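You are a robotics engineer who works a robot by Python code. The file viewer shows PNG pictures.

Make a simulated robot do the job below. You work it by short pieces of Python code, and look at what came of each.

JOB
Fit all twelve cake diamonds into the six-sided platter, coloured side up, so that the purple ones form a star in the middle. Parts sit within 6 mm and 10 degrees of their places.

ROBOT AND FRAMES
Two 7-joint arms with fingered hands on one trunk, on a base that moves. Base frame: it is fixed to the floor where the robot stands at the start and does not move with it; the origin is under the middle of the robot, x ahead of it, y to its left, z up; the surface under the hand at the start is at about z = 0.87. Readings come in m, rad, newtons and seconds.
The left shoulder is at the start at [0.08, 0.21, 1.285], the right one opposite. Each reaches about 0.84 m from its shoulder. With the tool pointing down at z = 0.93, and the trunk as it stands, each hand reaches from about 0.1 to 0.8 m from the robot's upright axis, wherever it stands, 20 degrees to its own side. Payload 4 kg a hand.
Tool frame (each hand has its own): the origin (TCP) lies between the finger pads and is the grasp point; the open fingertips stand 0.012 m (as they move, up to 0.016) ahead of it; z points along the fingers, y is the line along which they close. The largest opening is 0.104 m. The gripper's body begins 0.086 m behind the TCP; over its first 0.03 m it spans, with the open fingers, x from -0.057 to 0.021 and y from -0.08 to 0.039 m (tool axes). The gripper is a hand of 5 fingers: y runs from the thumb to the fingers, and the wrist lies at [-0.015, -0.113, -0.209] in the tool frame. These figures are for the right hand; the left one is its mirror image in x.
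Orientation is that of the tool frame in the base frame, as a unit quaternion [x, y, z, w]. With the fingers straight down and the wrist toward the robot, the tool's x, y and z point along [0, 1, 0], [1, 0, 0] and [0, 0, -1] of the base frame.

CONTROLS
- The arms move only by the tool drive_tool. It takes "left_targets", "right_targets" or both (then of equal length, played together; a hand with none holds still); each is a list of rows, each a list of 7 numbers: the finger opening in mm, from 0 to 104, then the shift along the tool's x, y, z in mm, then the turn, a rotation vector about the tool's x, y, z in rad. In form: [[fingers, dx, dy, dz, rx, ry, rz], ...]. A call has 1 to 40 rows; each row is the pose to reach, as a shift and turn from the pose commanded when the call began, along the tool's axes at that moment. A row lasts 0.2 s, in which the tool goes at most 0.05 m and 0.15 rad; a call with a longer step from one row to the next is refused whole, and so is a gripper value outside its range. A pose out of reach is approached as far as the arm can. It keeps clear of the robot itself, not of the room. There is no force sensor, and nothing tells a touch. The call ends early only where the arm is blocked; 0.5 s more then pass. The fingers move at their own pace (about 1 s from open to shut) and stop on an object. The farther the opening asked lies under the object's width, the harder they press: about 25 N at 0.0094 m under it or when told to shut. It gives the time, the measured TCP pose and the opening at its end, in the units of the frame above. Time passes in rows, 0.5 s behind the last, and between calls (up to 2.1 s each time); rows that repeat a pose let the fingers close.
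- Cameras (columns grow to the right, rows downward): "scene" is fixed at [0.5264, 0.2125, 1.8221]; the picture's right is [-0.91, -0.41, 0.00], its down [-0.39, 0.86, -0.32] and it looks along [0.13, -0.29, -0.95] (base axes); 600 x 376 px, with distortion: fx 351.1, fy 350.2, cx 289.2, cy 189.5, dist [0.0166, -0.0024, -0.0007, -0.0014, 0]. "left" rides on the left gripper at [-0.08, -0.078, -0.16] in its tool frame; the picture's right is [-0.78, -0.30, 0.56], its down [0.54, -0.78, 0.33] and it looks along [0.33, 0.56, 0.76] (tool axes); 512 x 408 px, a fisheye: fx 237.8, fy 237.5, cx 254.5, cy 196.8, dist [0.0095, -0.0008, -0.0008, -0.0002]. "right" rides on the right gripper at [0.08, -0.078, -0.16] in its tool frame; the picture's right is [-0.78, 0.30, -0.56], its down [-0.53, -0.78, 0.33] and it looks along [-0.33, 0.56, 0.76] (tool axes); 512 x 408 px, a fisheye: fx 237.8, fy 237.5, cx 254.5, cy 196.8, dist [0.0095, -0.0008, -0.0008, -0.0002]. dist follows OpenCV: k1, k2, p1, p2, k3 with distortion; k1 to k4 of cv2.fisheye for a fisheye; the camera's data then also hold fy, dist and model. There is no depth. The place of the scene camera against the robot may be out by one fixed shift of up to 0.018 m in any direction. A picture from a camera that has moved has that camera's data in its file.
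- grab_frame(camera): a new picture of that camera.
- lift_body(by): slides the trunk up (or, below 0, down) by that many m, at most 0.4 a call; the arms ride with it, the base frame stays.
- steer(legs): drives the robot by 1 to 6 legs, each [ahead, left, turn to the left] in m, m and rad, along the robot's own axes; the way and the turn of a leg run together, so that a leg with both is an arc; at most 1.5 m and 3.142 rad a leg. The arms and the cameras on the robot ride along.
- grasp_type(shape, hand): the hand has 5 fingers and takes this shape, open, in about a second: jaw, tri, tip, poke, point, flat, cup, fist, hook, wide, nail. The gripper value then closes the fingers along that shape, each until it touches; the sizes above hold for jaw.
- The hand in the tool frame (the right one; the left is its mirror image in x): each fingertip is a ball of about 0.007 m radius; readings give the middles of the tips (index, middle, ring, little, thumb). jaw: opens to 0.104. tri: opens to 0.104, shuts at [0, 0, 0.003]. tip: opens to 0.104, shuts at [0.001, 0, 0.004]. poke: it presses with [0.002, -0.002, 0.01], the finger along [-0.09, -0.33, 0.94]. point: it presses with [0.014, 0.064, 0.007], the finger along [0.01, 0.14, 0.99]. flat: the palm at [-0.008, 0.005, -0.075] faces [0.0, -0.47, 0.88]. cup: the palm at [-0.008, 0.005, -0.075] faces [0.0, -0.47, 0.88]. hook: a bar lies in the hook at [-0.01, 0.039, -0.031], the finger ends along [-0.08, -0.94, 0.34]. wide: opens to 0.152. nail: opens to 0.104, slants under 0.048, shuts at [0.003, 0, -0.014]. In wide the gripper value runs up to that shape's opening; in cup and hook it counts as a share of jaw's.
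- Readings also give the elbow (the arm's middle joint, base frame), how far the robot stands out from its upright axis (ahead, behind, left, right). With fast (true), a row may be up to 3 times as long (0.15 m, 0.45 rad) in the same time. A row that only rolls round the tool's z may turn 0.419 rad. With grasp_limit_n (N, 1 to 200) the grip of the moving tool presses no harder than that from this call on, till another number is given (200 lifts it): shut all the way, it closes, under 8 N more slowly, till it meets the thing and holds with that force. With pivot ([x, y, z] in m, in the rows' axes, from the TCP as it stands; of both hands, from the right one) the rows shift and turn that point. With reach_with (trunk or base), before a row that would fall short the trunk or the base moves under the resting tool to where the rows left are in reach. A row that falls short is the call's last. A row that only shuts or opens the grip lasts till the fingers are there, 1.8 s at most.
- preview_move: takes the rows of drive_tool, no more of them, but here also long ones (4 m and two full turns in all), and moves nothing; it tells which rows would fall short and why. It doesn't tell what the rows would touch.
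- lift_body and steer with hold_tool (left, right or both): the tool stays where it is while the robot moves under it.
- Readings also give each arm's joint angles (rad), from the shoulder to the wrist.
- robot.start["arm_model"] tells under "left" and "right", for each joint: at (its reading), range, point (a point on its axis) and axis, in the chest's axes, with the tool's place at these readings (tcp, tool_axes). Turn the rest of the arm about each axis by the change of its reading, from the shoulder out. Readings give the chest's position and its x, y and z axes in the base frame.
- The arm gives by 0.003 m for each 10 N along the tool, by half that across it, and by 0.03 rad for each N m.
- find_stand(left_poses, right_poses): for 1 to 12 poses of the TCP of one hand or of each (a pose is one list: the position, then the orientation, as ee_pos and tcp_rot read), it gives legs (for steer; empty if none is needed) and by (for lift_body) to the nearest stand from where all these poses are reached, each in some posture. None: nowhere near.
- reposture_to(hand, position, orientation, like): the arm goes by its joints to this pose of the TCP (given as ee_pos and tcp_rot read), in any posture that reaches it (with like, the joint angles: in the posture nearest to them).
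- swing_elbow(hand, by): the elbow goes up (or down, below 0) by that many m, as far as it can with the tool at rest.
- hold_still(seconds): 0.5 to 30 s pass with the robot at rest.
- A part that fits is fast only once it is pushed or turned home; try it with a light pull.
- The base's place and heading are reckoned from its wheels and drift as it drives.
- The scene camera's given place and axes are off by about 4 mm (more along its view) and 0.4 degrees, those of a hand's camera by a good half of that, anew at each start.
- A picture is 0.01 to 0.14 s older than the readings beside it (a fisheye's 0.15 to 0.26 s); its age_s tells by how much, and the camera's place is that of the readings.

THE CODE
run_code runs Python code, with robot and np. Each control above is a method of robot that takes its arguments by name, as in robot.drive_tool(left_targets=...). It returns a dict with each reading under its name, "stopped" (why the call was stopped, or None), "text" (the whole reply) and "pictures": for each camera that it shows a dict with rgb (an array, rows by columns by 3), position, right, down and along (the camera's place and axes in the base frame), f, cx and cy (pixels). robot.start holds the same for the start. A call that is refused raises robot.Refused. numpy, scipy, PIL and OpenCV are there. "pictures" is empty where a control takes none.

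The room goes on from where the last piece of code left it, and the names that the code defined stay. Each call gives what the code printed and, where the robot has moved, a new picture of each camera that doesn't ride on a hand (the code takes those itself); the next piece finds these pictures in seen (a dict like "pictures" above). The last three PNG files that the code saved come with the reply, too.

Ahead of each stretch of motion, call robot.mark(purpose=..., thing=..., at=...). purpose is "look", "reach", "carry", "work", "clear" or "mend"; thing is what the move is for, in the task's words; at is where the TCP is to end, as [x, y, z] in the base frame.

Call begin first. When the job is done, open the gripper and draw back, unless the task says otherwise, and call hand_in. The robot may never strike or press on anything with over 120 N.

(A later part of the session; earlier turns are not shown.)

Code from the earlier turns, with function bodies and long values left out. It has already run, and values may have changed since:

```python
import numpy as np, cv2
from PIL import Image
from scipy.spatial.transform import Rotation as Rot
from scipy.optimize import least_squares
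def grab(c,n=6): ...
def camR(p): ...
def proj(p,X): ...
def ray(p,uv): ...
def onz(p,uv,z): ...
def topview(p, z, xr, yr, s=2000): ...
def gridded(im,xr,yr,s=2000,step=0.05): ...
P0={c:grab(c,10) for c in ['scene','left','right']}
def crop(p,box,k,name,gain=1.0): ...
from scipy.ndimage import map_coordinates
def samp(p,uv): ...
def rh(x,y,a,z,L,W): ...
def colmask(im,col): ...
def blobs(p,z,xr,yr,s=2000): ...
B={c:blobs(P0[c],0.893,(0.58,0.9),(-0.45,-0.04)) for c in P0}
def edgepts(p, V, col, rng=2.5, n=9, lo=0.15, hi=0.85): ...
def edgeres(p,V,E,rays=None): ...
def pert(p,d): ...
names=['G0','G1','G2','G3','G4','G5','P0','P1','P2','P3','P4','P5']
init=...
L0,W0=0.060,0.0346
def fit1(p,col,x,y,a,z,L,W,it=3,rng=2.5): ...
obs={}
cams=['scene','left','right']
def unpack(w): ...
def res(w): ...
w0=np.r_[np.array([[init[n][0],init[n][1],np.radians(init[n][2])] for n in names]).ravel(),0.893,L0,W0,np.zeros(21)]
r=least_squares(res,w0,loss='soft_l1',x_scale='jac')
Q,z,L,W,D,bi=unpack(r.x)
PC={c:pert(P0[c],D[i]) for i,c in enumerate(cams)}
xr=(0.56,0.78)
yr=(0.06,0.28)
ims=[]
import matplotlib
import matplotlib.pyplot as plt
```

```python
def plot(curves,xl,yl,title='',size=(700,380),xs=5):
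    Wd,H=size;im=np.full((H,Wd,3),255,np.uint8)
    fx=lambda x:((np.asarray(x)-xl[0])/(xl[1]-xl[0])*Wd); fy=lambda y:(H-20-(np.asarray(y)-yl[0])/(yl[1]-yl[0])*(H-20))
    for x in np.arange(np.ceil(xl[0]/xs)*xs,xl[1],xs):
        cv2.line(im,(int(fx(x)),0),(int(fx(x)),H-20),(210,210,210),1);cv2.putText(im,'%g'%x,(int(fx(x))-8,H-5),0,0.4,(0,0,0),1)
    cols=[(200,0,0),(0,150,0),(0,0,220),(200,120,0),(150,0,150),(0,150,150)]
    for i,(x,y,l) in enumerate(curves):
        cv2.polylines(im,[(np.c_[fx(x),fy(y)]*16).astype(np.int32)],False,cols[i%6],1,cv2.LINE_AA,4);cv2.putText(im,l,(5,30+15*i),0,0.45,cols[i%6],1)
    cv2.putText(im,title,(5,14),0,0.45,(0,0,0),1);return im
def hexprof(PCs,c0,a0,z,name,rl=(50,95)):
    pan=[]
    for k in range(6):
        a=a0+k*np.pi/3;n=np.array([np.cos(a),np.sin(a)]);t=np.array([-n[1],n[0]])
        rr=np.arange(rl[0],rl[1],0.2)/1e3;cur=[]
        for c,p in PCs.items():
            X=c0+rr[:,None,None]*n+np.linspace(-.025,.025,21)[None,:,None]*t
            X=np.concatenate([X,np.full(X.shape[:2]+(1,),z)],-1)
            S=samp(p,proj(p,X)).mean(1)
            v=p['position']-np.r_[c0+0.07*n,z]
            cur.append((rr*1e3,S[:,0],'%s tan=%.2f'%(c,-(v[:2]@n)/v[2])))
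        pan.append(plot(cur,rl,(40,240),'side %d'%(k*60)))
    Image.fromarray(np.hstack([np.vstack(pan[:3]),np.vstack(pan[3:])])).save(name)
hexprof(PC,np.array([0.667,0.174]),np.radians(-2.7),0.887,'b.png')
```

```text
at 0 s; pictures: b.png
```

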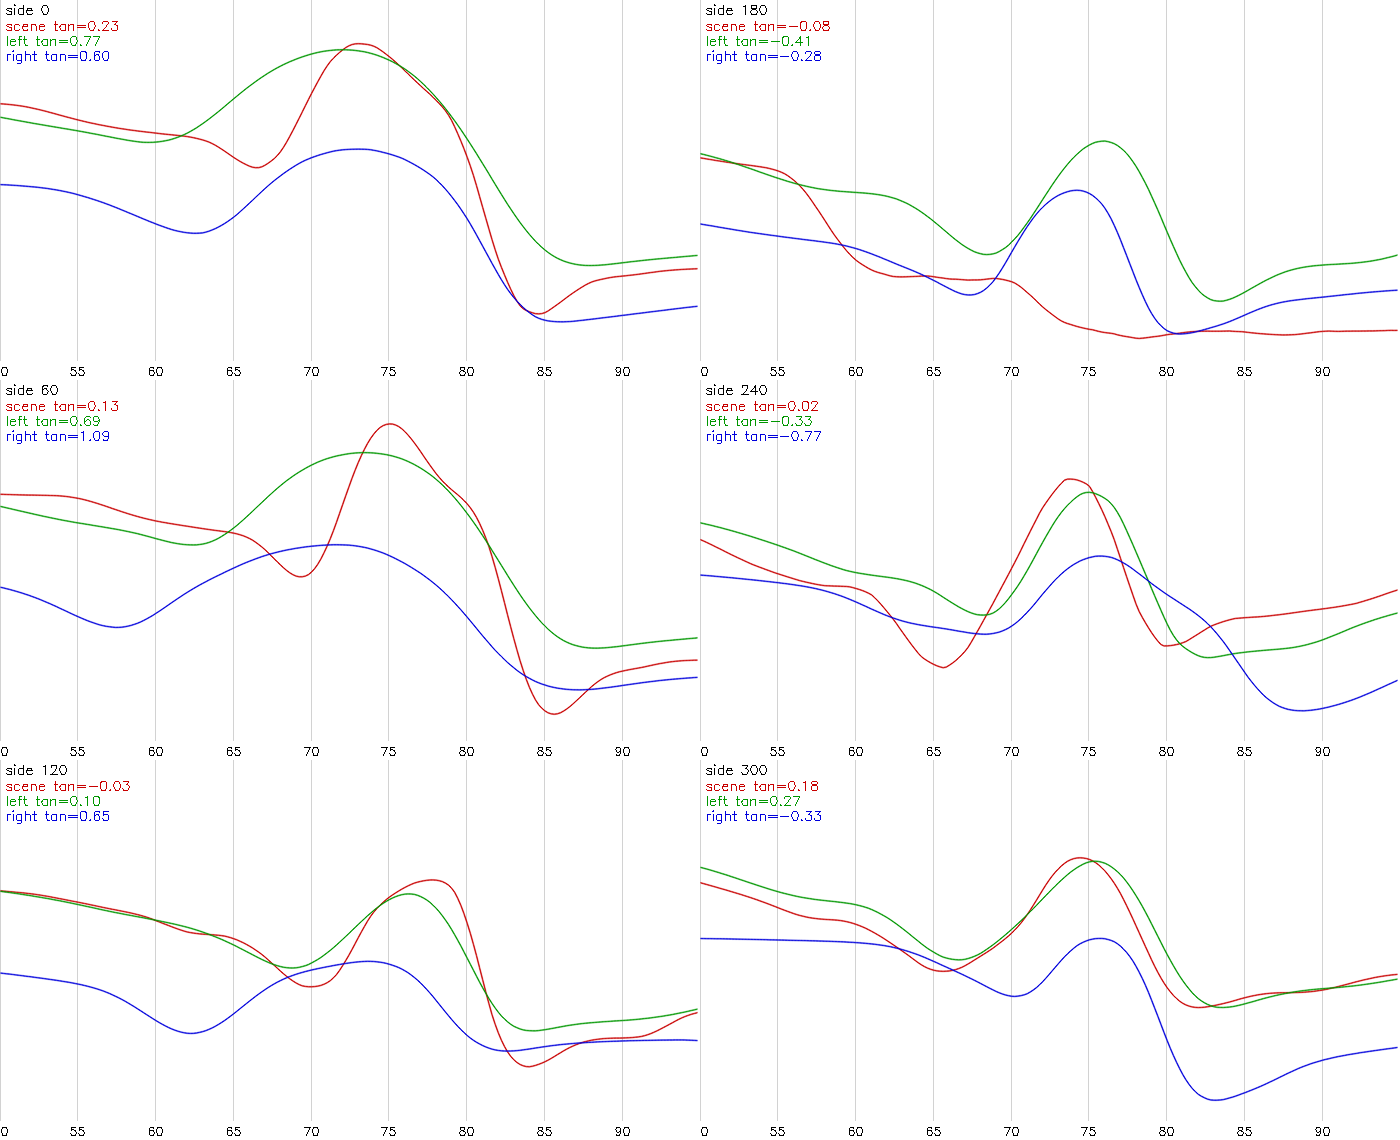

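```python
AM=robot.start['arm_model']
def fk(hand,q,full=False):
    m=AM[hand];R=np.eye(3);t=np.zeros(3);pts=[];axs=[]
    for i in range(7):
        a=np.array(m['axis'][i]);a/=np.linalg.norm(a);pt=np.array(m['point'][i])
        pts.append(R@pt+t);axs.append(R@a)
        Ri=Rot.from_rotvec(a*(q[i]-m['at'][i])).as_matrix()
        t=t+R@(pt-Ri@pt);R=R@Ri
    T=R@np.array(m['tool_axes']).T;p=R@np.array(m['tcp'])+t
    return (p,T,np.array(pts),np.array(axs)) if full else (p,T)
def Rdown(yaw):
    c,s=np.cos(yaw),np.sin(yaw)
    return np.array([[-s,c,0],[c,s,0],[0,0,-1.]]).T   # columns: tool x,y,z ; tool y points along yaw
def ik(hand,p,R,q0,it=60):
    q=np.array(q0,float);rg=np.array(AM[hand]['range']);mid=rg.mean(1);hw=(rg[:,1]-rg[:,0])/2
    for i in range(it):
        pp,T,pts,axs=fk(hand,q,True)
        e=np.r_[p-pp,0.3*Rot.from_matrix(R@T.T).as_rotvec()]
        J=np.vstack([np.cross(axs,pp-pts).T,0.3*axs.T])
        Ji=J.T@np.linalg.inv(J@J.T+1e-4*np.eye(6))
        u=(q-mid)/hw;g=-0.15*u**5*(i<it-10)
        dq=Ji@e+(np.eye(7)-Ji@J)@g
        dq*=min(1,0.3/(np.abs(dq).max()+1e-9));q=np.clip(q+dq,rg[:,0],rg[:,1])
    pp,T=fk(hand,q);e=np.r_[p-pp,0.3*Rot.from_matrix(R@T.T).as_rotvec()]
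    return q,np.linalg.norm(e),np.min(np.minimum(q-rg[:,0],rg[:,1]-q))
pts={'plat':(0.667,0.174),'platfar':(0.72,0.21),'G0':(0.844,-0.093),'G3':(0.655,-0.116),'G5':(0.792,-0.396),'P5':(0.664,-0.381)}
for bx,by,bz in [(0.17,0,0),(0.17,0,0.08),(0.2,0,0.0)]:
    print('stand',bx,by,bz)
    ch=np.array([0.005+bx,by,1.2854+bz])
    for n,xy in pts.items():
        for zz in (0.9,0.97):
            s=''
            q00,_,_=ik('right',np.r_[xy,zz]-ch,Rdown(0.3),AM['right']['at'])
            out={}
            for sg in (1,-1):
                q=q00
                for yw in range(15,15+sg*150,sg*15):
                    q,e,m=ik('right',np.r_[xy,zz]-ch,Rdown(np.radians(yw)),q,30)
                    out[yw]=('X' if e>0.002 else str(min(9,int(m*10))))
            print('  %8s %.2f '%(n,zz),' '.join('%d:%s'%(k,out[k]) for k in sorted(out)))
# walls and shelf
print('counter corners',onz(PC['scene'],[[110,281],[245,356],[277,24],[387,72]],0.872))
print('right cam',onz(PC['right'],[[91,22],[286,323]],0.872))
for zz in (1.3,1.4,1.5): print(zz,onz(PC['scene'],[[0,290],[218,0]],zz))
print('skirting',onz(PC['scene'],[[265,333],[340,375]],0.0))
```

```text
stand 0.17 0 0
      plat 0.90  -120:X -105:X -90:X -75:X -60:X -45:3 -30:4 -15:5 0:6 15:7 30:8 45:9 60:9 75:9 90:7 105:5 120:1 135:X 150:X
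      plat 0.97  -120:X -105:X -90:X -75:X -60:0 -45:2 -30:2 -15:3 0:4 15:5 30:6 45:7 60:8 75:8 90:7 105:6 120:4 135:X 150:X
   platfar 0.90  -120:X -105:X -90:X -75:X -60:X -45:X -30:X -15:2 0:5 15:6 30:7 45:6 60:6 75:4 90:0 105:X 120:X 135:X 150:X
   platfar 0.97  -120:X -105:X -90:X -75:X -60:X -45:X -30:0 -15:4 0:6 15:7 30:8 45:8 60:7 75:5 90:3 105:X 120:X 135:X 150:X
        G0 0.90  -120:X -105:X -90:X -75:X -60:2 -45:5 -30:7 -15:8 0:8 15:8 30:7 45:6 60:4 75:X 90:X 105:X 120:X 135:X 150:X
        G0 0.97  -120:X -105:X -90:X -75:X -60:4 -45:4 -30:5 -15:6 0:7 15:8 30:8 45:7 60:5 75:2 90:X 105:X 120:X 135:X 150:X
        G3 0.90  -120:2 -105:1 -90:0 -75:0 -60:1 -45:2 -30:4 -15:5 0:6 15:7 30:7 45:6 60:5 75:5 90:5 105:5 120:4 135:3 150:2
        G3 0.97  -120:2 -105:2 -90:2 -75:0 -60:0 -45:1 -30:2 -15:3 0:4 15:5 30:5 45:5 60:5 75:5 90:5 105:5 120:4 135:3 150:2
        G5 0.90  -120:X -105:2 -90:5 -75:5 -60:6 -45:7 -30:8 -15:9 0:9 15:8 30:6 45:4 60:X 75:X 90:X 105:X 120:X 135:X 150:X
        G5 0.97  -120:X -105:2 -90:3 -75:3 -60:4 -45:6 -30:6 -15:7 0:7 15:7 30:6 45:6 60:2 75:X 90:X 105:X 120:X 135:X 150:X
        P5 0.90  -120:2 -105:2 -90:2 -75:4 -60:5 -45:6 -30:7 -15:7 0:7 15:6 30:5 45:4 60:4 75:4 90:3 105:2 120:1 135:1 150:0
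        P5 0.97  -120:2 -105:1 -90:1 -75:2 -60:3 -45:4 -30:5 -15:5 0:5 15:4 30:4 45:4 60:4 75:4 90:3 105:2 120:1 135:0 150:0
stand 0.17 0 0.08
      plat 0.90  -120:X -105:X -90:X -75:X -60:X -45:X -30:2 -15:5 0:7 15:8 30:8 45:8 60:8 75:6 90:4 105:1 120:X 135:X 150:X
      plat 0.97  -120:X -105:X -90:X -75:X -60:X -45:2 -30:4 -15:5 0:6 15:7 30:8 45:9 60:9 75:8 90:7 105:4 120:0 135:X 150:X
   platfar 0.90  -120:X -105:X -90:X -75:X -60:X -45:X -30:X -15:X 0:0 15:3 30:4 45:4 60:2 75:X 90:X 105:X 120:X 135:X 150:X
   platfar 0.97  -120:X -105:X -90:X -75:X -60:X -45:X -30:X -15:1 0:4 15:6 30:6 45:6 60:5 75:3 90:X 105:X 120:X 135:X 150:X
        G0 0.90  -120:X -105:X -90:X -75:X -60:X -45:1 -30:4 -15:5 0:6 15:6 30:5 45:3 60:X 75:X 90:X 105:X 120:X 135:X 150:X
        G0 0.97  -120:X -105:X -90:X -75:X -60:1 -45:5 -30:7 -15:8 0:8 15:8 30:7 45:6 60:3 75:X 90:X 105:X 120:X 135:X 150:X
        G3 0.90  -120:1 -105:1 -90:1 -75:2 -60:3 -45:4 -30:6 -15:8 0:9 15:9 30:9 45:8 60:7 75:6 90:6 105:5 120:4 135:4 150:3
        G3 0.97  -120:2 -105:1 -90:0 -75:1 -60:1 -45:3 -30:4 -15:6 0:7 15:7 30:7 45:6 60:6 75:5 90:5 105:5 120:4 135:3 150:2
        G5 0.90  -120:X -105:X -90:2 -75:5 -60:7 -45:8 -30:8 -15:8 0:7 15:6 30:3 45:X 60:X 75:X 90:X 105:X 120:X 135:X 150:X
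        G5 0.97  -120:X -105:2 -90:5 -75:6 -60:7 -45:8 -30:9 -15:9 0:9 15:8 30:6 45:3 60:X 75:X 90:X 105:X 120:X 135:X 150:X
        P5 0.90  -120:3 -105:3 -90:4 -75:6 -60:7 -45:9 -30:9 -15:9 0:9 15:8 30:7 45:6 60:5 75:4 90:4 105:1 120:X 135:X 150:X
        P5 0.97  -120:2 -105:2 -90:3 -75:4 -60:5 -45:6 -30:7 -15:7 0:7 15:6 30:5 45:4 60:4 75:4 90:3 105:2 120:2 135:1 150:1
stand 0.2 0 0.0
      plat 0.90  -120:X -105:X -90:X -75:X -60:0 -45:3 -30:3 -15:4 0:5 15:6 30:8 45:9 60:9 75:9 90:9 105:7 120:4 135:0 150:X
      plat 0.97  -120:X -105:X -90:X -75:X -60:1 -45:1 -30:1 -15:2 0:3 15:5 30:6 45:7 60:7 75:8 90:7 105:7 120:5 135:3 150:X
   platfar 0.90  -120:X -105:X -90:X -75:X -60:X -45:X -30:0 -15:4 0:6 15:8 30:8 45:8 60:7 75:6 90:4 105:X 120:X 135:X 150:X
   platfar 0.97  -120:X -105:X -90:X -75:X -60:X -45:X -30:3 -15:4 0:5 15:6 30:7 45:8 60:9 75:7 90:5 105:2 120:X 135:X 150:X
        G0 0.90  -120:X -105:X -90:X -75:1 -60:4 -45:5 -30:6 -15:7 0:8 15:9 30:9 45:8 60:6 75:4 90:X 105:X 120:X 135:X 150:X
        G0 0.97  -120:X -105:X -90:X -75:2 -60:3 -45:3 -30:4 -15:6 0:7 15:7 30:7 45:7 60:7 75:5 90:2 105:X 120:X 135:X 150:X
        G3 0.90  -120:2 -105:1 -90:0 -75:0 -60:1 -45:2 -30:4 -15:5 0:6 15:6 30:6 45:6 60:5 75:4 90:4 105:4 120:4 135:4 150:3
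        G3 0.97  -120:2 -105:3 -90:2 -75:0 -60:0 -45:0 -30:1 -15:3 0:4 15:4 30:4 45:4 60:4 75:5 90:5 105:5 120:4 135:3 150:2
        G5 0.90  -120:2 -105:3 -90:4 -75:5 -60:6 -45:7 -30:8 -15:8 0:8 15:8 30:7 45:6 60:3 75:X 90:X 105:X 120:X 135:X 150:X
        G5 0.97  -120:1 -105:2 -90:2 -75:3 -60:4 -45:5 -30:6 -15:7 0:7 15:6 30:6 45:5 60:4 75:2 90:X 105:X 120:X 135:X 150:X
        P5 0.90  -120:1 -105:1 -90:2 -75:3 -60:5 -45:6 -30:7 -15:7 0:6 15:5 30:4 45:4 60:3 75:3 90:3 105:2 120:2 135:1 150:1
        P5 0.97  -120:2 -105:1 -90:1 -75:1 -60:2 -45:4 -30:4 -15:5 0:4 15:4 30:3 45:3 60:3 75:3 90:3 105:2 120:1 135:1 150:0
counter corners [[ 0.97180806  0.35288684  0.872     ]
 [ 0.57120118  0.36768869  0.872     ]
 [ 0.92903037 -0.58192885  0.872     ]
 [ 0.5311227  -0.55524071  0.872     ]]
right cam [[ 0.97866818  0.33615512  0.872     ]
 [ 0.52847272 -0.56664687  0.872     ]]
1.3 [[ 0.9019887   0.36176827  1.3       ]
 [ 0.86936581 -0.22900234  1.3       ]]
1.4 [[ 0.82895498  0.33257484  1.4       ]
 [ 0.8025989  -0.14470971  1.4       ]]
1.5 [[ 0.75592127  0.30338141  1.5       ]
 [ 0.73583199 -0.06041709  1.5       ]]
skirting [[0.57457465 0.38361932 0.        ]
 [0.1794008  0.40205777 0.        ]]
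at 0 s; pictures: none, as the robot has not moved
```

```python
def onx(p,uv,x):
    v=ray(p,uv); t=(x-p['position'][0])/v[:,0]; return p['position']+v*t[:,None]
print('bracket right cam',onx(PC['right'],[[455,88],[488,68]],0.945))
print('bracket left cam',onx(PC['left'],[[84,7]],0.965))
def tri(obs):
    A=np.zeros((3,3));b=np.zeros(3)
    for p,uv in obs:
        v=ray(p,uv)[0];M=np.eye(3)-np.outer(v,v);A+=M;b+=M@p['position']
    return np.linalg.solve(A,b)
print('base front corner',tri([(PC['left'],[456,295]),(PC['right'],[40,289])]),tri([(PC['left'],[398,370]),(PC['scene'],[366,290])]))
print('tray near-left corner',tri([(PC['left'],[335+540/7,10+975/7]),(PC['right'],[90+35/6,90+508/6]),(PC['scene'],[190+540/5,50+765/5])]))
print('tray far-left corner',tri([(PC['left'],[335+35/7,10+425/7]),(PC['right'],[90+490/6,90+62/6]),(PC['scene'],[190+135/5,50+548/5])]))
print('tray near-right corner',tri([(PC['right'],[90+905/6,90+1118/6]),(PC['scene'],[190+822/5,50+268/5])]))
print('counter far-left',tri([(PC['right'],[91,22]),(PC['scene'],[110,281]),(PC['left'],[210,145])]))
r=robot.preview_move(left_targets=[[104,30,-260,250,0,0,0]])
print(r['text']); print(r.keys())
```

```text
bracket right cam [[ 0.945      -0.49024251  1.37358399]
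 [ 0.945      -0.48886481  1.469036  ]]
bracket left cam [[0.965      0.23928572 1.37142534]]
base front corner [ 0.33534089 -0.01410441  0.6585498 ] [0.38725443 0.12046999 1.10579434]
tray near-left corner [ 0.61130768 -0.04472615  0.87926254]
tray far-left corner [ 0.87788223 -0.06295776  0.88362884]
tray near-right corner [ 0.5837811  -0.39919569  0.88536512]
counter far-left [0.9825581  0.34929153 0.86545963]
every row is in reach
left fingertips at the last pose, as now bent (base frame): [[0.307, 0.195, 0.863], [0.308, 0.212, 0.862], [0.309, 0.229, 0.866], [0.306, 0.244, 0.885], [0.19, 0.201, 0.864]]
dict_keys(['stopped', 'text', 'every row is in reach', 'left fingertips at the last pose, as now bent (base frame)', 'pictures'])
at 0 s; pictures: scene
```

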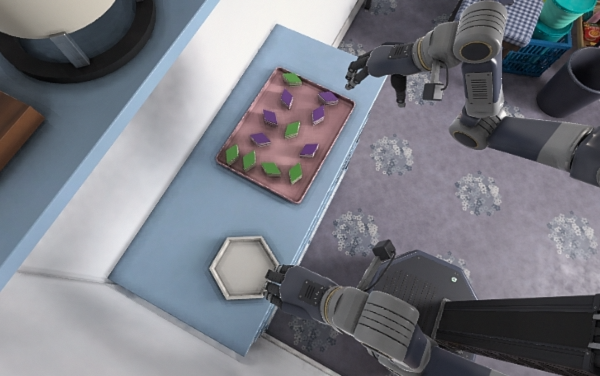

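```python
xr=(-0.1,0.7);yr=(-0.4,0.4)
Image.fromarray(np.hstack([gridded(topview(PC[c],0.25,xr,yr,650),xr,yr,650,0.1) for c in cams])).save('a.png')
ch=np.array([0.005,0,1.2854]);q=AM['left']['at']
for f in np.linspace(0,1,11):
    p=np.array([0.5097-0.26*f,0.1707+0.03*f,1.1158-0.25*f**1.5])
    q,e,m=ik('left',p-ch,Rdown(0),q); print(round(f,1),np.round(p,3),round(e,4),round(m,2),np.round(q,2),np.round(fk('left',q,True)[2][3]+ch,2))
rows=[[104,30*f,-260*f,250*f**1.5,0,0,0] for f in np.linspace(0.1,1,10)]
print(robot.preview_move(left_targets=rows)['text'])
```

```text
0.0 [0.51  0.171 1.116] 0.0 0.02 [-0.16  0.75  0.11  1.89 -0.12 -1.99 -0.02] [0.27 0.18 1.05]
0.1 [0.484 0.174 1.108] 0.0 0.03 [-0.47  0.74  0.47  2.   -0.34 -1.98 -0.25] [0.25 0.12 1.05]
0.2 [0.458 0.177 1.093] 0.0 0.28 [-0.98  1.03  1.13  2.1  -0.76 -1.72 -0.71] [ 0.21 -0.01  1.13]
0.3 [0.432 0.18  1.075] 0.0 0.37 [-1.16  1.36  1.47  2.2  -0.91 -1.43 -1.  ] [ 0.18 -0.07  1.22]
0.4 [0.406 0.183 1.053] 0.0 0.28 [-1.22  1.39  1.62  2.29 -0.84 -1.34 -1.11] [ 0.17 -0.07  1.23]
0.5 [0.38  0.186 1.027] 0.0 0.21 [-1.27  1.36  1.77  2.36 -0.69 -1.31 -1.18] [ 0.15 -0.08  1.23]
0.6 [0.354 0.189 1.   ] 0.0 0.15 [-1.32  1.33  1.97  2.41 -0.5  -1.27 -1.27] [ 0.14 -0.08  1.22]
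0.7 [0.328 0.192 0.969] 0.0 0.13 [-1.36  1.31  2.21  2.43 -0.26 -1.22 -1.4 ] [ 0.13 -0.08  1.22]
0.8 [0.302 0.195 0.937] 0.0 0.11 [-1.37  1.27  2.45  2.42 -0.01 -1.2  -1.54] [ 0.13 -0.08  1.21]
0.9 [0.276 0.198 0.902] 0.0539 0.0 [-1.45  1.19  2.57  2.37  0.23 -1.18 -1.59] [ 0.1  -0.07  1.19]
1.0 [0.25  0.201 0.866] 0.176 0.0 [-1.64  1.16  2.57  2.34  0.48 -1.14 -1.62] [ 0.05 -0.07  1.18]
every row is in reach
left fingertips at the last pose, as now bent (base frame): [[0.307, 0.195, 0.863], [0.308, 0.212, 0.862], [0.309, 0.229, 0.866], [0.306, 0.244, 0.885], [0.19, 0.201, 0.864]]
at 0 s; pictures: scene, a.png
```

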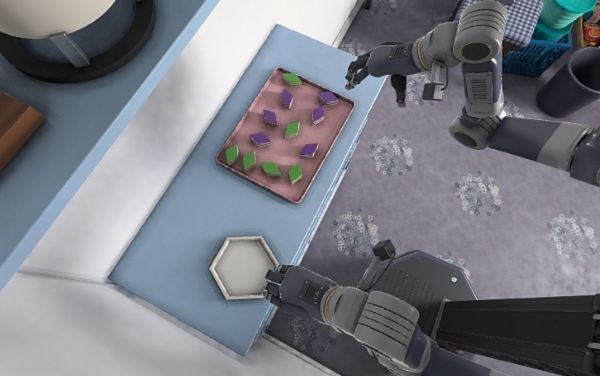

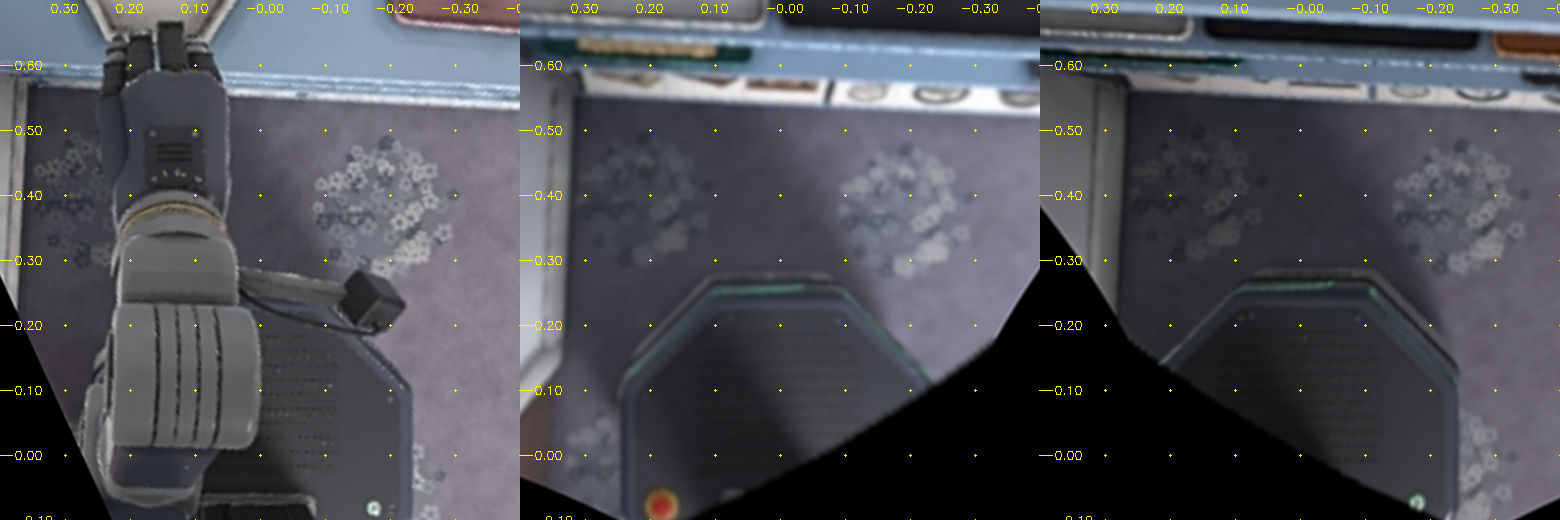

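```python
robot.mark(purpose='reach',thing='cake diamonds on the tray',at=[0.723,-0.255,1.163])
S=robot.steer(legs=[[0.19,0,0]])
print(S['text'])
P1={c:grab(c,10) for c in cams}
for c in ['left','right']:
    Image.fromarray(np.clip(P1[c]['img']*(1.4 if c=='right' else 1),0,255).astype(np.uint8)).resize((1024,816),Image.BICUBIC).save(c+'.png')
```

```text
clock: 2.2
left_ee_pos: [0.7023, 0.171, 1.1151]
left_tcp_rot: [0.708, 0.706, -0.001, -0.001]
left_grip_width: 0.1037
left_shape: jaw
left_fingertips: [[-0.0055, 0.0589, 0.002], [0.0117, 0.0595, 0.0043], [0.0283, 0.0602, 0.0003], [0.0426, 0.0571, -0.0189], [0.0, -0.0586, 0.0023]]
left_joint angles: [-0.063, 0.754, -0.014, 1.895, -0.04, -2.004, 0.047]
left_elbow: [0.4593, 0.1967, 1.0545]
right_ee_pos: [0.7234, -0.2548, 1.1611]
right_tcp_rot: [0.707, 0.707, 0.0, -0.002]
right_grip_width: 0.1037
right_shape: jaw
right_fingertips: [[0.0054, 0.0584, 0.0028], [-0.0113, 0.0596, 0.0039], [-0.0283, 0.0591, 0.0], [-0.0426, 0.0575, -0.0195], [-0.0002, -0.0594, 0.0013]]
right_joint angles: [0.438, 0.984, -0.335, 1.754, 0.41, -2.0, 0.154]
right_elbow: [0.4843, -0.3184, 1.106]
trunk travel left (down, up): [-0.66, 0.18]
robot x, y, heading: [0.1919, 0.0039, -0.004]
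stands out: [0.611, 0.27, 0.278, 0.379]
chest position: [0.1934, 0.0005, 1.2837]
chest axes: [[1.0, -0.0013, -0.004], [0.0013, 1.0, 0.0004], [0.004, -0.0004, 1.0]]
at 2 s; pictures: scene, left.png, right.png
```

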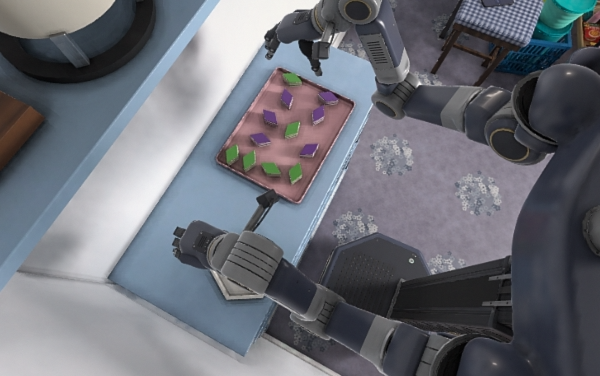

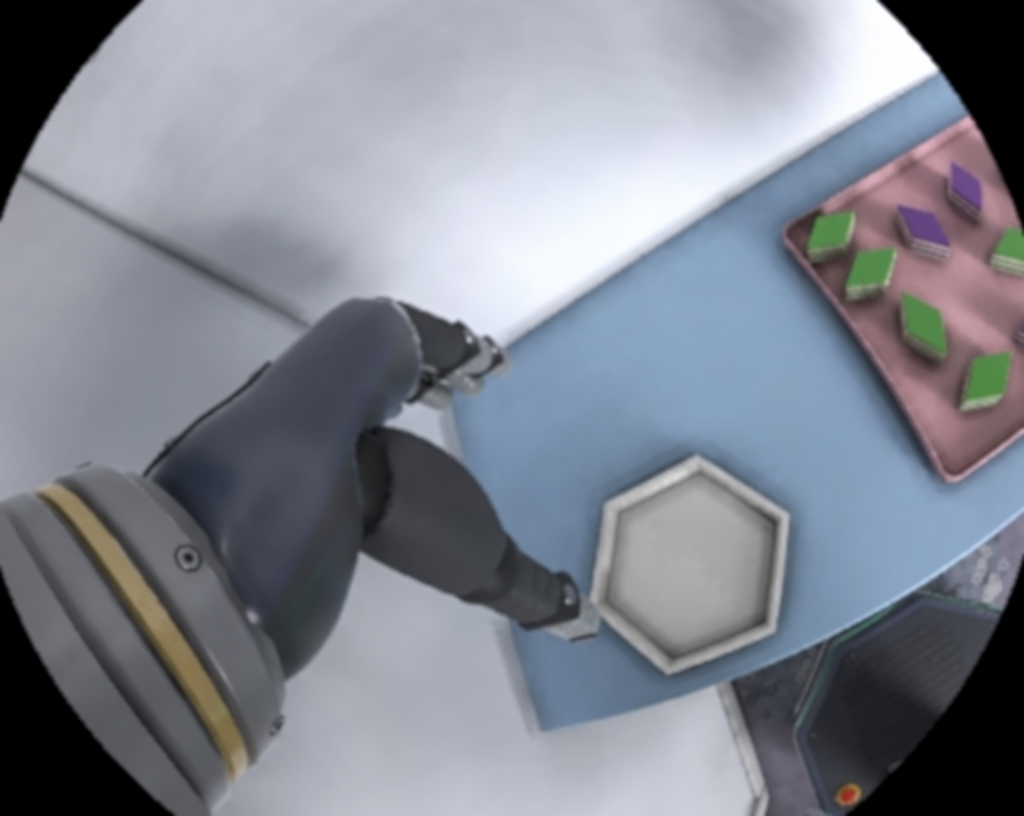

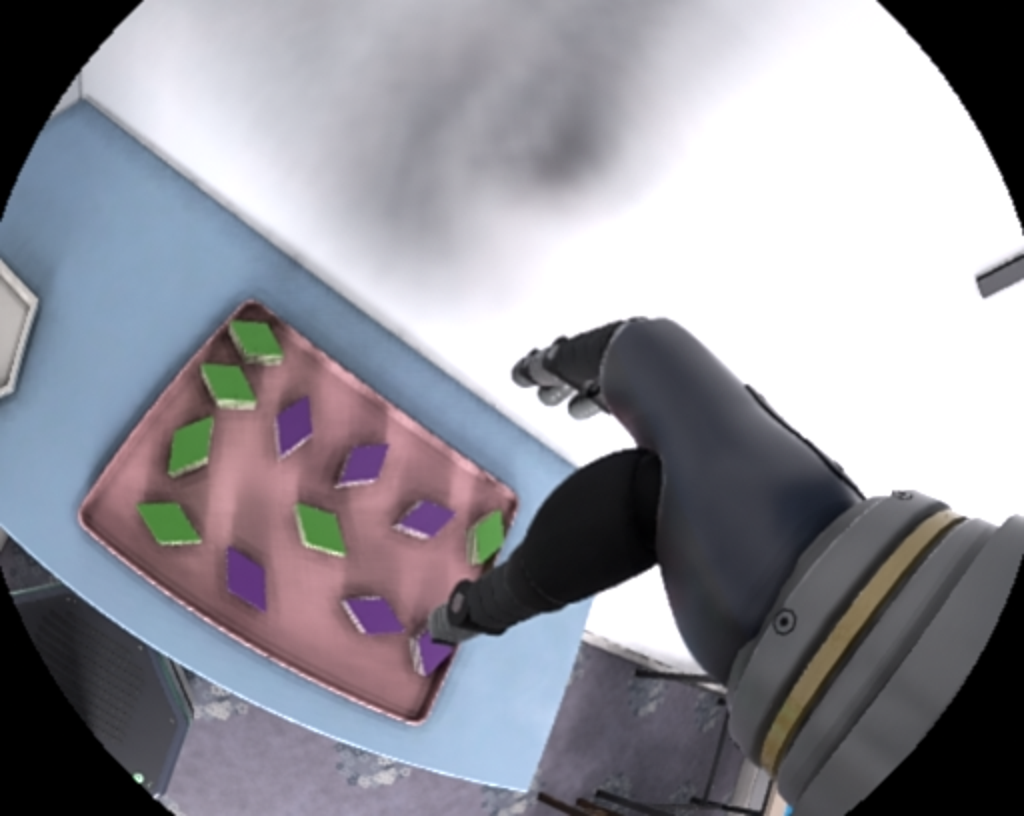

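```python
def hexv(x,y,a,z,ap):
    an=a+np.pi/6+np.arange(6)*np.pi/3-np.pi/3;R_=ap/np.cos(np.pi/6)   # edge k has normal a+60k
    return np.c_[x+R_*np.cos(an),y+R_*np.sin(an),np.full(6,z)]
def hexpts(p,V,rng=3.0,n=9):
    # outer top edge of the rim against the blue counter, only where that edge is the silhouette
    out=[];cen=V.mean(0);cu=proj(p,cen);ts=np.arange(-rng-1.5,rng+1.51,0.1)
    for e in range(6):
        A,Bq=V[e],V[(e+1)%6];m=(A+Bq)/2;nrm=(m-cen)/np.linalg.norm(m-cen)
        if (p['position']-m)@nrm>0.0: continue
        for f in np.linspace(.15,.85,n):
            u=proj(p,A+(Bq-A)*f);t=proj(p,A+(Bq-A)*(f+0.01))-u;t/=np.linalg.norm(t);nn=np.array([t[1],-t[0]])
            if nn@(u-cu)<0: nn=-nn
            if p['model']=='fisheye' and np.hypot(u[0]-256,u[1]-204)>255 or not(6<u[0]<p['rgb'].shape[1]-6 and 6<u[1]<p['rgb'].shape[0]-6): continue
            pr=samp(p,u+ts[:,None]*nn);o=pr[-1]
            if not(o[2]/(o[0]+1)>1.3 and o[1]/(o[0]+1)>1.12 and o[2]>45): continue
            d=pr[:,0];g=-(d[6:]-d[:-6]);g[:9]=0;g[-9:]=0;j=np.argmax(g)+3
            if g.max()<6: continue
            i=pr[max(0,j-18)]
            if i[2]/(i[0]+1)>1.15: continue
            hi=d[max(0,j-20):j].max();lo=d[j:j+20].min();h=(hi+lo)/2
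            ks=[k for k in range(max(0,j-12),min(len(d)-1,j+12)) if d[k]>=h>d[k+1]]
            if not ks: continue
            k=ks[0];out.append((e,u+(ts[k]+0.1*(d[k]-h)/(d[k]-d[k+1]))*nn))
    return out
# ---- general bundle ----
X={'mr':np.zeros(6),'ml':np.zeros(6),'ms':D[0].copy(),'pre':np.zeros(6),'zt':np.array([0.8977]),'LW':np.array([0.0626,0.0355]),'bias':np.array([.2,.15,.28]),
   'plat':np.array([0.667,0.174,np.radians(-2.7)]),'rim':np.array([0.887,0.080]),'zp':np.array([0.898])}
for n,q in zip(names,Q): X[n.lower()]=q.copy()
PRI={'mr':(0,[.002]*3+[.004]*3),'ml':(0,[.002]*3+[.004]*3),'ms':(0,[.01]*3+[.007]*3),'pre':(0,[.004,.004,.001,.002,.002,.006]),'bias':(0,.2),'zp':(0.898,.004)}
VIEWS=[]
def vcam(v,X):
    p=v['p'];c=v['c']
    if c=='scene': return pert(p,X['ms'])
    m=X['m'+c[0]];R=camR(p).T
    q=pert(p,np.r_[R@m[:3],R@m[3:]])
    if v.get('id') in X: q=pert(q,X[v['id']])
    if v.get('pre'):
        d=X['pre'];q=pert(q,np.r_[d[:3]+np.cross(d[3:],q['position']-np.array([0,0,0.9])),d[3:]])
    return q
def shape(n,X):
    if n=='plat': return hexv(*X['plat'],*X['rim'])
    return rh(*X[n],X['zt'][0] if n[0].islower() else X['zp'][0],*X['LW'])
def observe(v,objs,rng=2.5,cam=None):
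    q=cam or vcam(v,X);v['o']={}
    for n in objs:
        V=shape(n,X)
        if n=='plat': E=hexpts(q,V,rng+0.5)
        else:
            u=proj(q,V.mean(0))
            if not(5<u[0]<q['rgb'].shape[1]-5 and 5<u[1]<q['rgb'].shape[0]-5): continue
            E=edgepts(q,V,n[0].upper(),rng)
        if len(E)>=8: v['o'][n]=E
def addview(p,c,objs,pre=False,rng=2.5):
    v={'p':p,'c':c,'pre':pre,'objs':objs}
    if c!='scene':
        v['id']='v%d'%len(VIEWS);X[v['id']]=np.zeros(6);PRI[v['id']]=(0,[.0004]*3+[.0015]*3)
    VIEWS.append(v);observe(v,objs,rng);return v
def prep(v):
    # cache rays in camera axes
    Rm=camR(v['p']);v['rc']={n:(np.array([e[0] for e in E]),ray(v['p'],np.array([e[1] for e in E]))@Rm.T) for n,E in v['o'].items()}
def vres(v,X):
    q=vcam(v,X);Rm=camR(q);out={}
    for n,(e,rc) in v['rc'].items():
        A=(shape(n,X)-q['position'])@Rm.T;N=np.cross(A,np.roll(A,-1,0));N/=np.linalg.norm(N,axis=1)[:,None];sg=-np.sign(N@A.mean(0))
        out[n]=(rc*N[e]).sum(1)*sg[e]*q['f']-(X['bias'][cams.index(v['c'])] if n!='plat' else 0)
    return out
def bundle(views=None,free=None,it=4,sig=0.6):
    views=VIEWS if views is None else views
    for v in views: prep(v)
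    def deps(v):
        d=['m'+v['c'][0],'bias','zt','zp','LW','rim']+list(v['rc'])
        if 'id' in v: d.append(v['id'])
        if v.get('pre'): d.append('pre')
        return [k for k in d if free is None or k in free]
    keys=sorted(set(k for v in views for k in deps(v)));off={};N=0
    for k in keys: off[k]=N;N+=len(X[k])
    for _ in range(it):
        H=np.eye(N)*1e-3;g=np.zeros(N)
        for v in views:
            if not v['rc']: continue
            f=lambda:np.concatenate(list(vres(v,X).values()))
            r0=f();w=1/(1+(r0/0.6)**2)/(sig*(1.5 if v['c']=='scene' else 1))**2;cols=[];idx=[]
            for k in deps(v):
                for i in range(len(X[k])):
                    X[k][i]+=1e-5;cols.append((f()-r0)/1e-5);X[k][i]-=1e-5;idx.append(off[k]+i)
            J=np.array(cols).T;H[np.ix_(idx,idx)]+=J.T@(J*w[:,None]);g[idx]+=J.T@(w*r0)
        for k in keys:
            if k in PRI:
                s=np.ones(len(X[k]))*PRI[k][1];ii=np.arange(len(X[k]))+off[k];H[ii,ii]+=1/s**2;g[ii]+=(X[k]-PRI[k][0])/s**2
        d=-np.linalg.solve(H,g)
        for k in keys: X[k]=X[k]+d[off[k]:off[k]+len(X[k])]
    C=np.linalg.inv(H);return {k:np.sqrt(np.diag(C)[off[k]:off[k]+len(X[k])]) for k in keys}
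tray=[n.lower() for n in names]
for c in cams: addview(P0[c],c,tray+['plat'],pre=(c!='scene'))
for c in ['left','right']: addview(P1[c],c,tray+['plat'],rng=3.5)
for rep in range(3):
    sd=bundle()
    for v in VIEWS: observe(v,v['objs'])
sd=bundle()
def report(keys):
    for k in keys:
        if len(X[k])==3 and k!='bias': print(k,np.round(X[k][:2],4),round(np.degrees(X[k][2]),1),np.round(sd.get(k,np.zeros(3))[:2]*1e3,1))
        else: print(k,np.round(X[k],4),np.round(sd.get(k,0),4))
np.set_printoptions(suppress=True,linewidth=160)
report(['mr','ml','ms','pre','zt','LW','bias','rim','plat']+tray)
for v in VIEWS: print(v['c'],{n:(len(r),round(float(np.sqrt(np.mean(r**2))),2)) for n,r in vres(v,X).items()})
```

```text
mr [ 0.0016 -0.0003 -0.0013  0.0007 -0.0013 -0.0002] [0.0018 0.0016 0.0015 0.0027 0.0027 0.0026]
ml [ 0.0004  0.0008  0.0016 -0.0003 -0.0029  0.0037] [0.0016 0.0017 0.0016 0.0025 0.0025 0.0025]
ms [-0.0028 -0.0006 -0.0088  0.0084  0.0033  0.0016] [0.0047 0.0043 0.0053 0.004  0.0048 0.003 ]
pre [ 0.0021 -0.0011  0.0004  0.0007  0.0006  0.0011] [0.0018 0.0014 0.0008 0.0015 0.0013 0.0018]
zt [0.9009] [0.0039]
LW [0.0614 0.0349] [0.001  0.0006]
bias [0.2488 0.216  0.3509] [0.0741 0.0785 0.089 ]
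rim [0.8894 0.0791] [0.0042 0.0008]
plat [0.6693 0.1728] -3.0 [1.9 2.5]
g0 [ 0.8436 -0.0938] -88.0 [2.7 1.9]
g1 [ 0.7908 -0.0966] 90.1 [2.3 1.8]
g2 [ 0.7239 -0.0994] -5.2 [1.9 1.8]
g3 [ 0.656  -0.1165] -85.7 [1.7 1.8]
g4 [ 0.7203 -0.2362] 72.4 [2.  2.5]
g5 [ 0.7927 -0.3952] -1.5 [2.5 3.8]
p0 [ 0.7918 -0.1703] 5.7 [2.3 2.1]
p1 [ 0.7962 -0.2459] -23.2 [2.4 2.6]
p2 [ 0.7789 -0.3259] -52.5 [2.4 3.2]
p3 [ 0.6489 -0.1974] 56.8 [1.8 2.2]
p4 [ 0.6706 -0.3143] 87.0 [1.9 3.1]
p5 [ 0.6656 -0.38  ] 3.4 [2.  3.6]
scene {'g0': (33, 0.27), 'g1': (33, 0.25), 'g2': (34, 0.36), 'g3': (33, 0.16), 'g4': (32, 0.2), 'g5': (31, 0.3), 'p0': (32, 0.36), 'p1': (33, 0.36), 'p2': (34, 0.3), 'p3': (32, 0.28), 'p4': (33, 0.18), 'p5': (32, 0.43), 'plat': (36, 0.17)}
left {'g0': (30, 0.31), 'g1': (32, 0.25), 'g2': (35, 0.23), 'g3': (36, 0.15), 'g4': (32, 0.16), 'p0': (32, 0.21), 'p1': (35, 0.53), 'p2': (36, 0.39), 'p3': (32, 0.33), 'p4': (15, 0.22), 'plat': (36, 0.13)}
right {'g0': (32, 0.29), 'g1': (32, 0.22), 'g2': (36, 0.25), 'g3': (36, 0.33), 'g4': (33, 0.17), 'g5': (14, 0.62), 'p0': (36, 0.23), 'p1': (36, 0.3), 'p2': (34, 0.2), 'p3': (34, 0.18), 'p4': (34, 0.24), 'p5': (35, 0.3), 'plat': (15, 0.11)}
left {'g0': (36, 0.24), 'g1': (36, 0.16), 'g2': (34, 0.19), 'g3': (36, 0.16), 'p0': (33, 0.34), 'p1': (32, 0.43), 'plat': (44, 0.1)}
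right {'g0': (34, 0.25), 'g1': (36, 0.22), 'g2': (36, 0.2), 'g3': (36, 0.19), 'g4': (34, 0.2), 'g5': (35, 0.3), 'p0': (36, 0.25), 'p1': (36, 0.36), 'p2': (36, 0.28), 'p3': (36, 0.24), 'p4': (36, 0.21), 'p5': (20, 0.28)}
at 2 s; pictures: none, as the robot has not moved
```

```python
r=robot.grab_frame(camera='right');print([k for k in r])
def pose(S,h='right'): return np.array(S[h+'_ee_pos']),Rot.from_quat(S[h+'_tcp_rot']).as_matrix()
for Sx,Pp in ((robot.start,P0),(S,P1)):
    p,R=pose(Sx);print(np.round(R.T@(Pp['right']['position']-p),4),np.round(camR(Pp['right'])@R,4).ravel())
def row(p0,R0,p,R,g):
    return [float(g)]+[float(v) for v in R0.T@(np.array(p)-p0)*1e3]+[float(v) for v in Rot.from_matrix(R0.T@R).as_rotvec()]
def chaikin(P,rad):
    # polyline with rounded corners, densely sampled
    P=[np.array(p,float) for p in P];out=[P[0]]
    for i in range(1,len(P)-1):
        a,b,c=P[i-1],P[i],P[i+1];la,lc=np.linalg.norm(b-a),np.linalg.norm(c-b)
        rr=rad[i-1]; ra,rc=(rr if isinstance(rr,tuple) else (rr,rr))
        s=b+(a-b)*min(ra/la,1 if i==1 else .5);e=b+(c-b)*min(rc/lc,1 if i==len(P)-2 else .5)
        for t in np.linspace(0,1,20): out.append((1-t)**2*s+2*t*(1-t)*b+t*t*e)
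    out.append(P[-1]);return np.array(out)
def timed(C,n):
    d=np.r_[0,np.cumsum(np.linalg.norm(np.diff(C,axis=0),axis=1))]
    t=(np.arange(n)+0.5)/n;k=min(0.5,3.0/n);v=np.sin(np.pi/2*np.clip(np.minimum(t,1-t)/k,0,1));s=np.cumsum(v)/v.sum()*d[-1]
    return np.c_[[np.interp(s,d,C[:,i]) for i in range(3)]].T
def plan(p0,R0,way,R1,g0,g1,rad=None,vmax=0.046,wmax=0.135,n=None,nmin=2):
    C=chaikin([p0]+list(way),rad or [0.04]*(len(way)-1));rv=Rot.from_matrix(R0.T@R1).as_rotvec()
    for m in ([n] if n else range(nmin,41)):
        Pn=timed(C,m);A=np.vstack([p0,Pn]);hd=np.cumsum(np.linalg.norm(np.diff(A[:,:2],axis=0),axis=1))
        f=hd/hd[-1] if hd[-1]>0.03 else np.minimum(1,(np.arange(m)+1)/max(1,m-1))
        if n or (np.linalg.norm(np.diff(A,axis=0),axis=1).max()<=vmax and np.diff(np.r_[0,f]).max()*np.linalg.norm(rv)<=wmax): break
    return [row(p0,R0,Pn[i],R0@Rot.from_rotvec(rv*f[i]).as_matrix(),g0+(g1-g0)*f[i]) for i in range(m)],Pn
pl,Rl=pose(S,'left');pr,Rr=pose(S)
RlP=Rot.from_euler('z',10,degrees=True).as_matrix()@Rot.from_euler('y',-18,degrees=True).as_matrix()@Rdown(0)
rowsL,PL=plan(pl,Rl,[[0.45,0.21,0.98],[0.43,0.22,0.82]],RlP,104,104,rad=[0.1],n=14)
q=S['left_joint angles'];ch=np.array(S['chest position'])
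yw=X['p0'][2]+np.pi/3
rowsR,PR_=plan(pr,Rr,[np.r_[X['p0'][:2],0.945]],Rdown(yw),104,46,n=14)
print(np.round(PL,3));print(np.round(rowsR,2))
print(robot.preview_move(left_targets=rowsL,right_targets=rowsR)['text'])
```

```text
['stopped', 'text', 'taken', 'pictures']
[ 0.0814 -0.0766 -0.1597] [-0.7761  0.2948 -0.5574 -0.5341 -0.7773  0.3325 -0.3352  0.5558  0.7608]
[ 0.0818 -0.0756 -0.1622] [-0.7756  0.2957 -0.5577 -0.5349 -0.777   0.332  -0.3351  0.5558  0.7608]
[[0.694 0.172 1.111]
 [0.671 0.176 1.099]
 [0.64  0.181 1.082]
 [0.608 0.186 1.065]
 [0.576 0.19  1.048]
 [0.544 0.195 1.03 ]
 [0.513 0.2   1.012]
 [0.486 0.205 0.988]
 [0.464 0.209 0.959]
 [0.448 0.213 0.926]
 [0.439 0.216 0.89 ]
 [0.434 0.218 0.855]
 [0.431 0.219 0.829]
 [0.43  0.22  0.82 ]]
[[102.73   1.83   1.51   4.72  -0.    -0.    -0.03]
 [ 99.28   6.83   5.62  17.6   -0.    -0.    -0.09]
 [ 94.56  13.66  11.24  35.2   -0.    -0.    -0.19]
 [ 89.67  20.73  17.06  53.42  -0.    -0.    -0.28]
 [ 84.78  27.8   22.88  71.63  -0.    -0.    -0.38]
 [ 79.89  34.87  28.7   89.85  -0.    -0.    -0.48]
 [ 75.    41.94  34.52 108.07  -0.    -0.    -0.57]
 [ 70.11  49.01  40.34 126.29  -0.    -0.    -0.67]
 [ 65.22  56.09  46.16 144.51  -0.    -0.    -0.77]
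 [ 60.33  63.16  51.98 162.73  -0.    -0.    -0.86]
 [ 55.44  70.23  57.8  180.95  -0.    -0.    -0.96]
 [ 50.72  77.06  63.42 198.55  -0.    -0.    -1.05]
 [ 47.27  82.06  67.54 211.43  -0.    -0.    -1.12]
 [ 46.    83.89  69.05 216.14  -0.    -0.    -1.15]]
left hand would fall short: row 6, 7, 8, 9, 10, 11, 12, 13, 14 (row 6: the arm would meet the robot's body; short by 0.011 m and 0.017 rad; another posture of the arm reaches the last pose; with reach_with the robot looks for a place from which the rows are in reach)
left fingertips at the last pose, as now bent (base frame): [[0.484, 0.224, 0.836], [0.482, 0.241, 0.836], [0.479, 0.258, 0.84], [0.467, 0.271, 0.857], [0.373, 0.21, 0.801]]
right fingertips at the last pose, as now bent (base frame): [[0.809, -0.114, 0.944], [0.825, -0.121, 0.943], [0.84, -0.128, 0.948], [0.853, -0.136, 0.967], [0.766, -0.224, 0.946]]
at 2 s; pictures: scene
```

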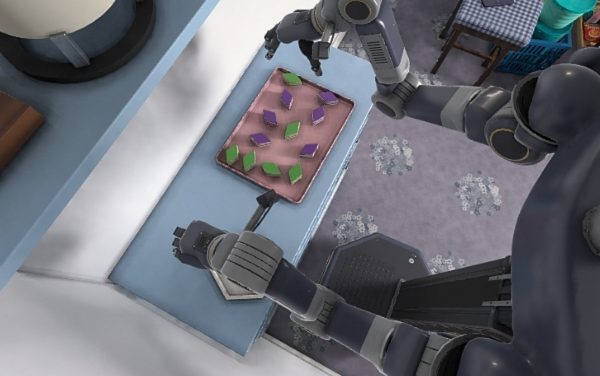

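```python
for c in ['left','right']: print(c,P1[c]['position']-P0[c]['position'],np.array(S[c+'_ee_pos'])-np.array(robot.start[c+'_ee_pos']))
for c in ['left','right']:
    for Sx in (robot.start,S):
        p,T=fk(c,Sx[c+'_joint angles']);A=np.array(Sx['chest axes']).T;print(c,np.round(A@p+Sx['chest position'],4),Sx[c+'_ee_pos'])
print(S['pictures'].keys())
for pitch,yaw,way in [(0,0,[[0.46,0.21,0.93],[0.44,0.22,0.82]]),(8,0,[[0.46,0.21,0.93],[0.44,0.22,0.82]]),(8,10,[[0.46,0.22,0.93],[0.44,0.23,0.82]]),(18,0,[[0.46,0.21,0.93],[0.44,0.22,0.82]]),(5,10,[[0.46,0.22,0.95],[0.43,0.23,0.82]])]:
    RlP=Rot.from_euler('z',yaw,degrees=True).as_matrix()@Rot.from_euler('y',-pitch,degrees=True).as_matrix()@Rdown(0)
    rowsL,PL=plan(pl,Rl,way,RlP,104,104,rad=[0.06],n=14)
    print(pitch,yaw,way,robot.preview_move(left_targets=rowsL,right_targets=rowsR)['text'].split('\n')[0])
```

```text
left [ 0.1919 -0.0006  0.0004] [ 0.1926  0.0003 -0.0007]
right [0.1915 0.     0.0007] [ 0.1902 -0.0001 -0.002 ]
left [0.5089 0.1729 1.1176] [0.5097, 0.1707, 1.1158]
left [0.6975 0.172  1.1155] [0.7023, 0.171, 1.1151]
right [ 0.5314 -0.2524  1.165 ] [0.5332, -0.2547, 1.1631]
right [ 0.7196 -0.2533  1.1627] [0.7234, -0.2548, 1.1611]
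dict_keys([])
0 0 [[0.46, 0.21, 0.93], [0.44, 0.22, 0.82]] every row is in reach
8 0 [[0.46, 0.21, 0.93], [0.44, 0.22, 0.82]] every row is in reach
8 10 [[0.46, 0.22, 0.93], [0.44, 0.23, 0.82]] every row is in reach
18 0 [[0.46, 0.21, 0.93], [0.44, 0.22, 0.82]] every row is in reach
5 10 [[0.46, 0.22, 0.95], [0.43, 0.23, 0.82]] left hand would fall short: row 8, 9 (row 8: the arm would meet the robot's body; short by 0.01 m and 0.0 rad; another posture of the arm reaches the last pose; with reach_with the robot looks for a place from which the rows are in reach)
at 2 s; pictures: scene
```

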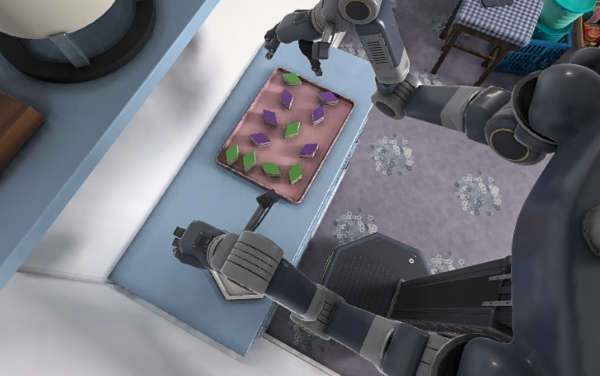

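```python
RlP=Rot.from_euler('y',-18,degrees=True).as_matrix()@Rdown(0)
rowsL,PL=plan(pl,Rl,[[0.46,0.21,0.93],[0.44,0.22,0.82]],RlP,104,104,rad=[0.06],n=14)
MC=np.array([0.080,-0.078,-0.160]);MR=np.array([[-0.7758,0.2952,-0.5576],[-0.5345,-0.7772,0.3322],[-0.3351,0.5558,0.7608]])
u_,s_,vt_=np.linalg.svd(MR);MR=u_@vt_
def campose(p):
    R=camR(p).T@MR;return p['position']-R@MC,R
print(campose(P1['right']))
pr,_=campose(P1['right']);Rr=Rdown(0)
tgt=np.r_[X['p0'][:2],0.945]
rowsR,PR_=plan(pr,Rr,[tgt],Rdown(yw),104,46,n=14)
robot.mark(purpose='reach',thing='purple cake diamond',at=[float(v) for v in tgt])
S=robot.grasp_type(shape='tip',hand='right');print(S['right_fingertips'],S['right_ee_pos'])
S=robot.drive_tool(left_targets=rowsL,right_targets=rowsR)
print(S['text'])
CMD=[tgt.copy(),Rdown(yw),46.]
pc=grab('right',10);print(campose(pc),tgt,Rdown(yw))
def show(p,name,box=None,k=2,gain=None):
    g=gain or 1.35
    a=np.clip(p['img']*g,0,255).astype(np.uint8);im=Image.fromarray(a)
    if box: im=im.crop(box)
    im.resize((im.width*k,im.height*k),Image.BICUBIC).save(name)
show(pc,'a.png');pL=grab('left',6);show(pL,'b.png',gain=1)
```

```text
(array([ 0.72585279, -0.25305301,  1.16326035]), array([[-0.0004376 ,  0.99999537, -0.00301161],
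       [ 0.99999659,  0.00044535,  0.00257484],
       [ 0.00257617, -0.00301048, -0.99999215]]))
[[0.0004, 0.0581, 0.0032], [-0.0086, -0.0041, -0.0432], [-0.0246, -0.0082, -0.0501], [-0.0379, -0.0089, -0.0577], [-0.0002, -0.0594, 0.0013]] [0.721, -0.2543, 1.1639]
clock: 7.2
left_ee_pos: [0.4363, 0.2203, 0.8212]
left_tcp_rot: [0.7, 0.697, 0.11, 0.11]
left_grip_width: 0.1037
left_shape: jaw
left_fingertips: [[-0.0055, 0.0589, 0.002], [0.0117, 0.0595, 0.0043], [0.0283, 0.0602, 0.0003], [0.0426, 0.0571, -0.0189], [0.0, -0.0586, 0.0023]]
left_joint angles: [-0.11, -1.011, 0.098, 1.962, 0.155, 0.003, -0.056]
left_elbow: [0.004, 0.2411, 1.1443]
right_ee_pos: [0.7862, -0.1715, 0.9456]
right_tcp_rot: [0.211, 0.977, 0.0, -0.002]
right_grip_width: 0.0459
right_shape: tip
right_fingertips: [[-0.0011, 0.0304, 0.0033], [-0.0089, -0.0038, -0.0473], [-0.0258, -0.0071, -0.0562], [-0.0364, -0.0081, -0.062], [0.0002, -0.0314, 0.0032]]
right_joint angles: [0.353, 0.84, -0.426, 1.009, 0.901, -1.497, -1.089]
right_elbow: [0.466, -0.2929, 1.0702]
left joints allow a turn about the tool's z of: [0.698, -0.349]
right joints allow a turn about the tool's z of: [3.316, -0.873]
trunk travel left (down, up): [-0.66, 0.18]
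robot x, y, heading: [0.1919, 0.0039, -0.004]
stands out: [0.664, 0.27, 0.286, 0.35]
chest position: [0.1918, 0.0002, 1.2861]
chest axes: [[1.0, -0.0013, -0.0014], [0.0013, 1.0, 0.0001], [0.0014, -0.0001, 1.0]]
(array([ 0.78801598, -0.17061839,  0.94621776]), array([[-0.91233905,  0.40941804, -0.00378596],
       [ 0.40940902,  0.91234619,  0.00294581],
       [ 0.00466018,  0.00113757, -0.99998849]])) [ 0.79183443 -0.17030152  0.945     ] [[-0.91170518  0.41084506  0.        ]
 [ 0.41084506  0.91170518  0.        ]
 [ 0.          0.         -1.        ]]
at 7 s; pictures: scene, a.png, b.png
```

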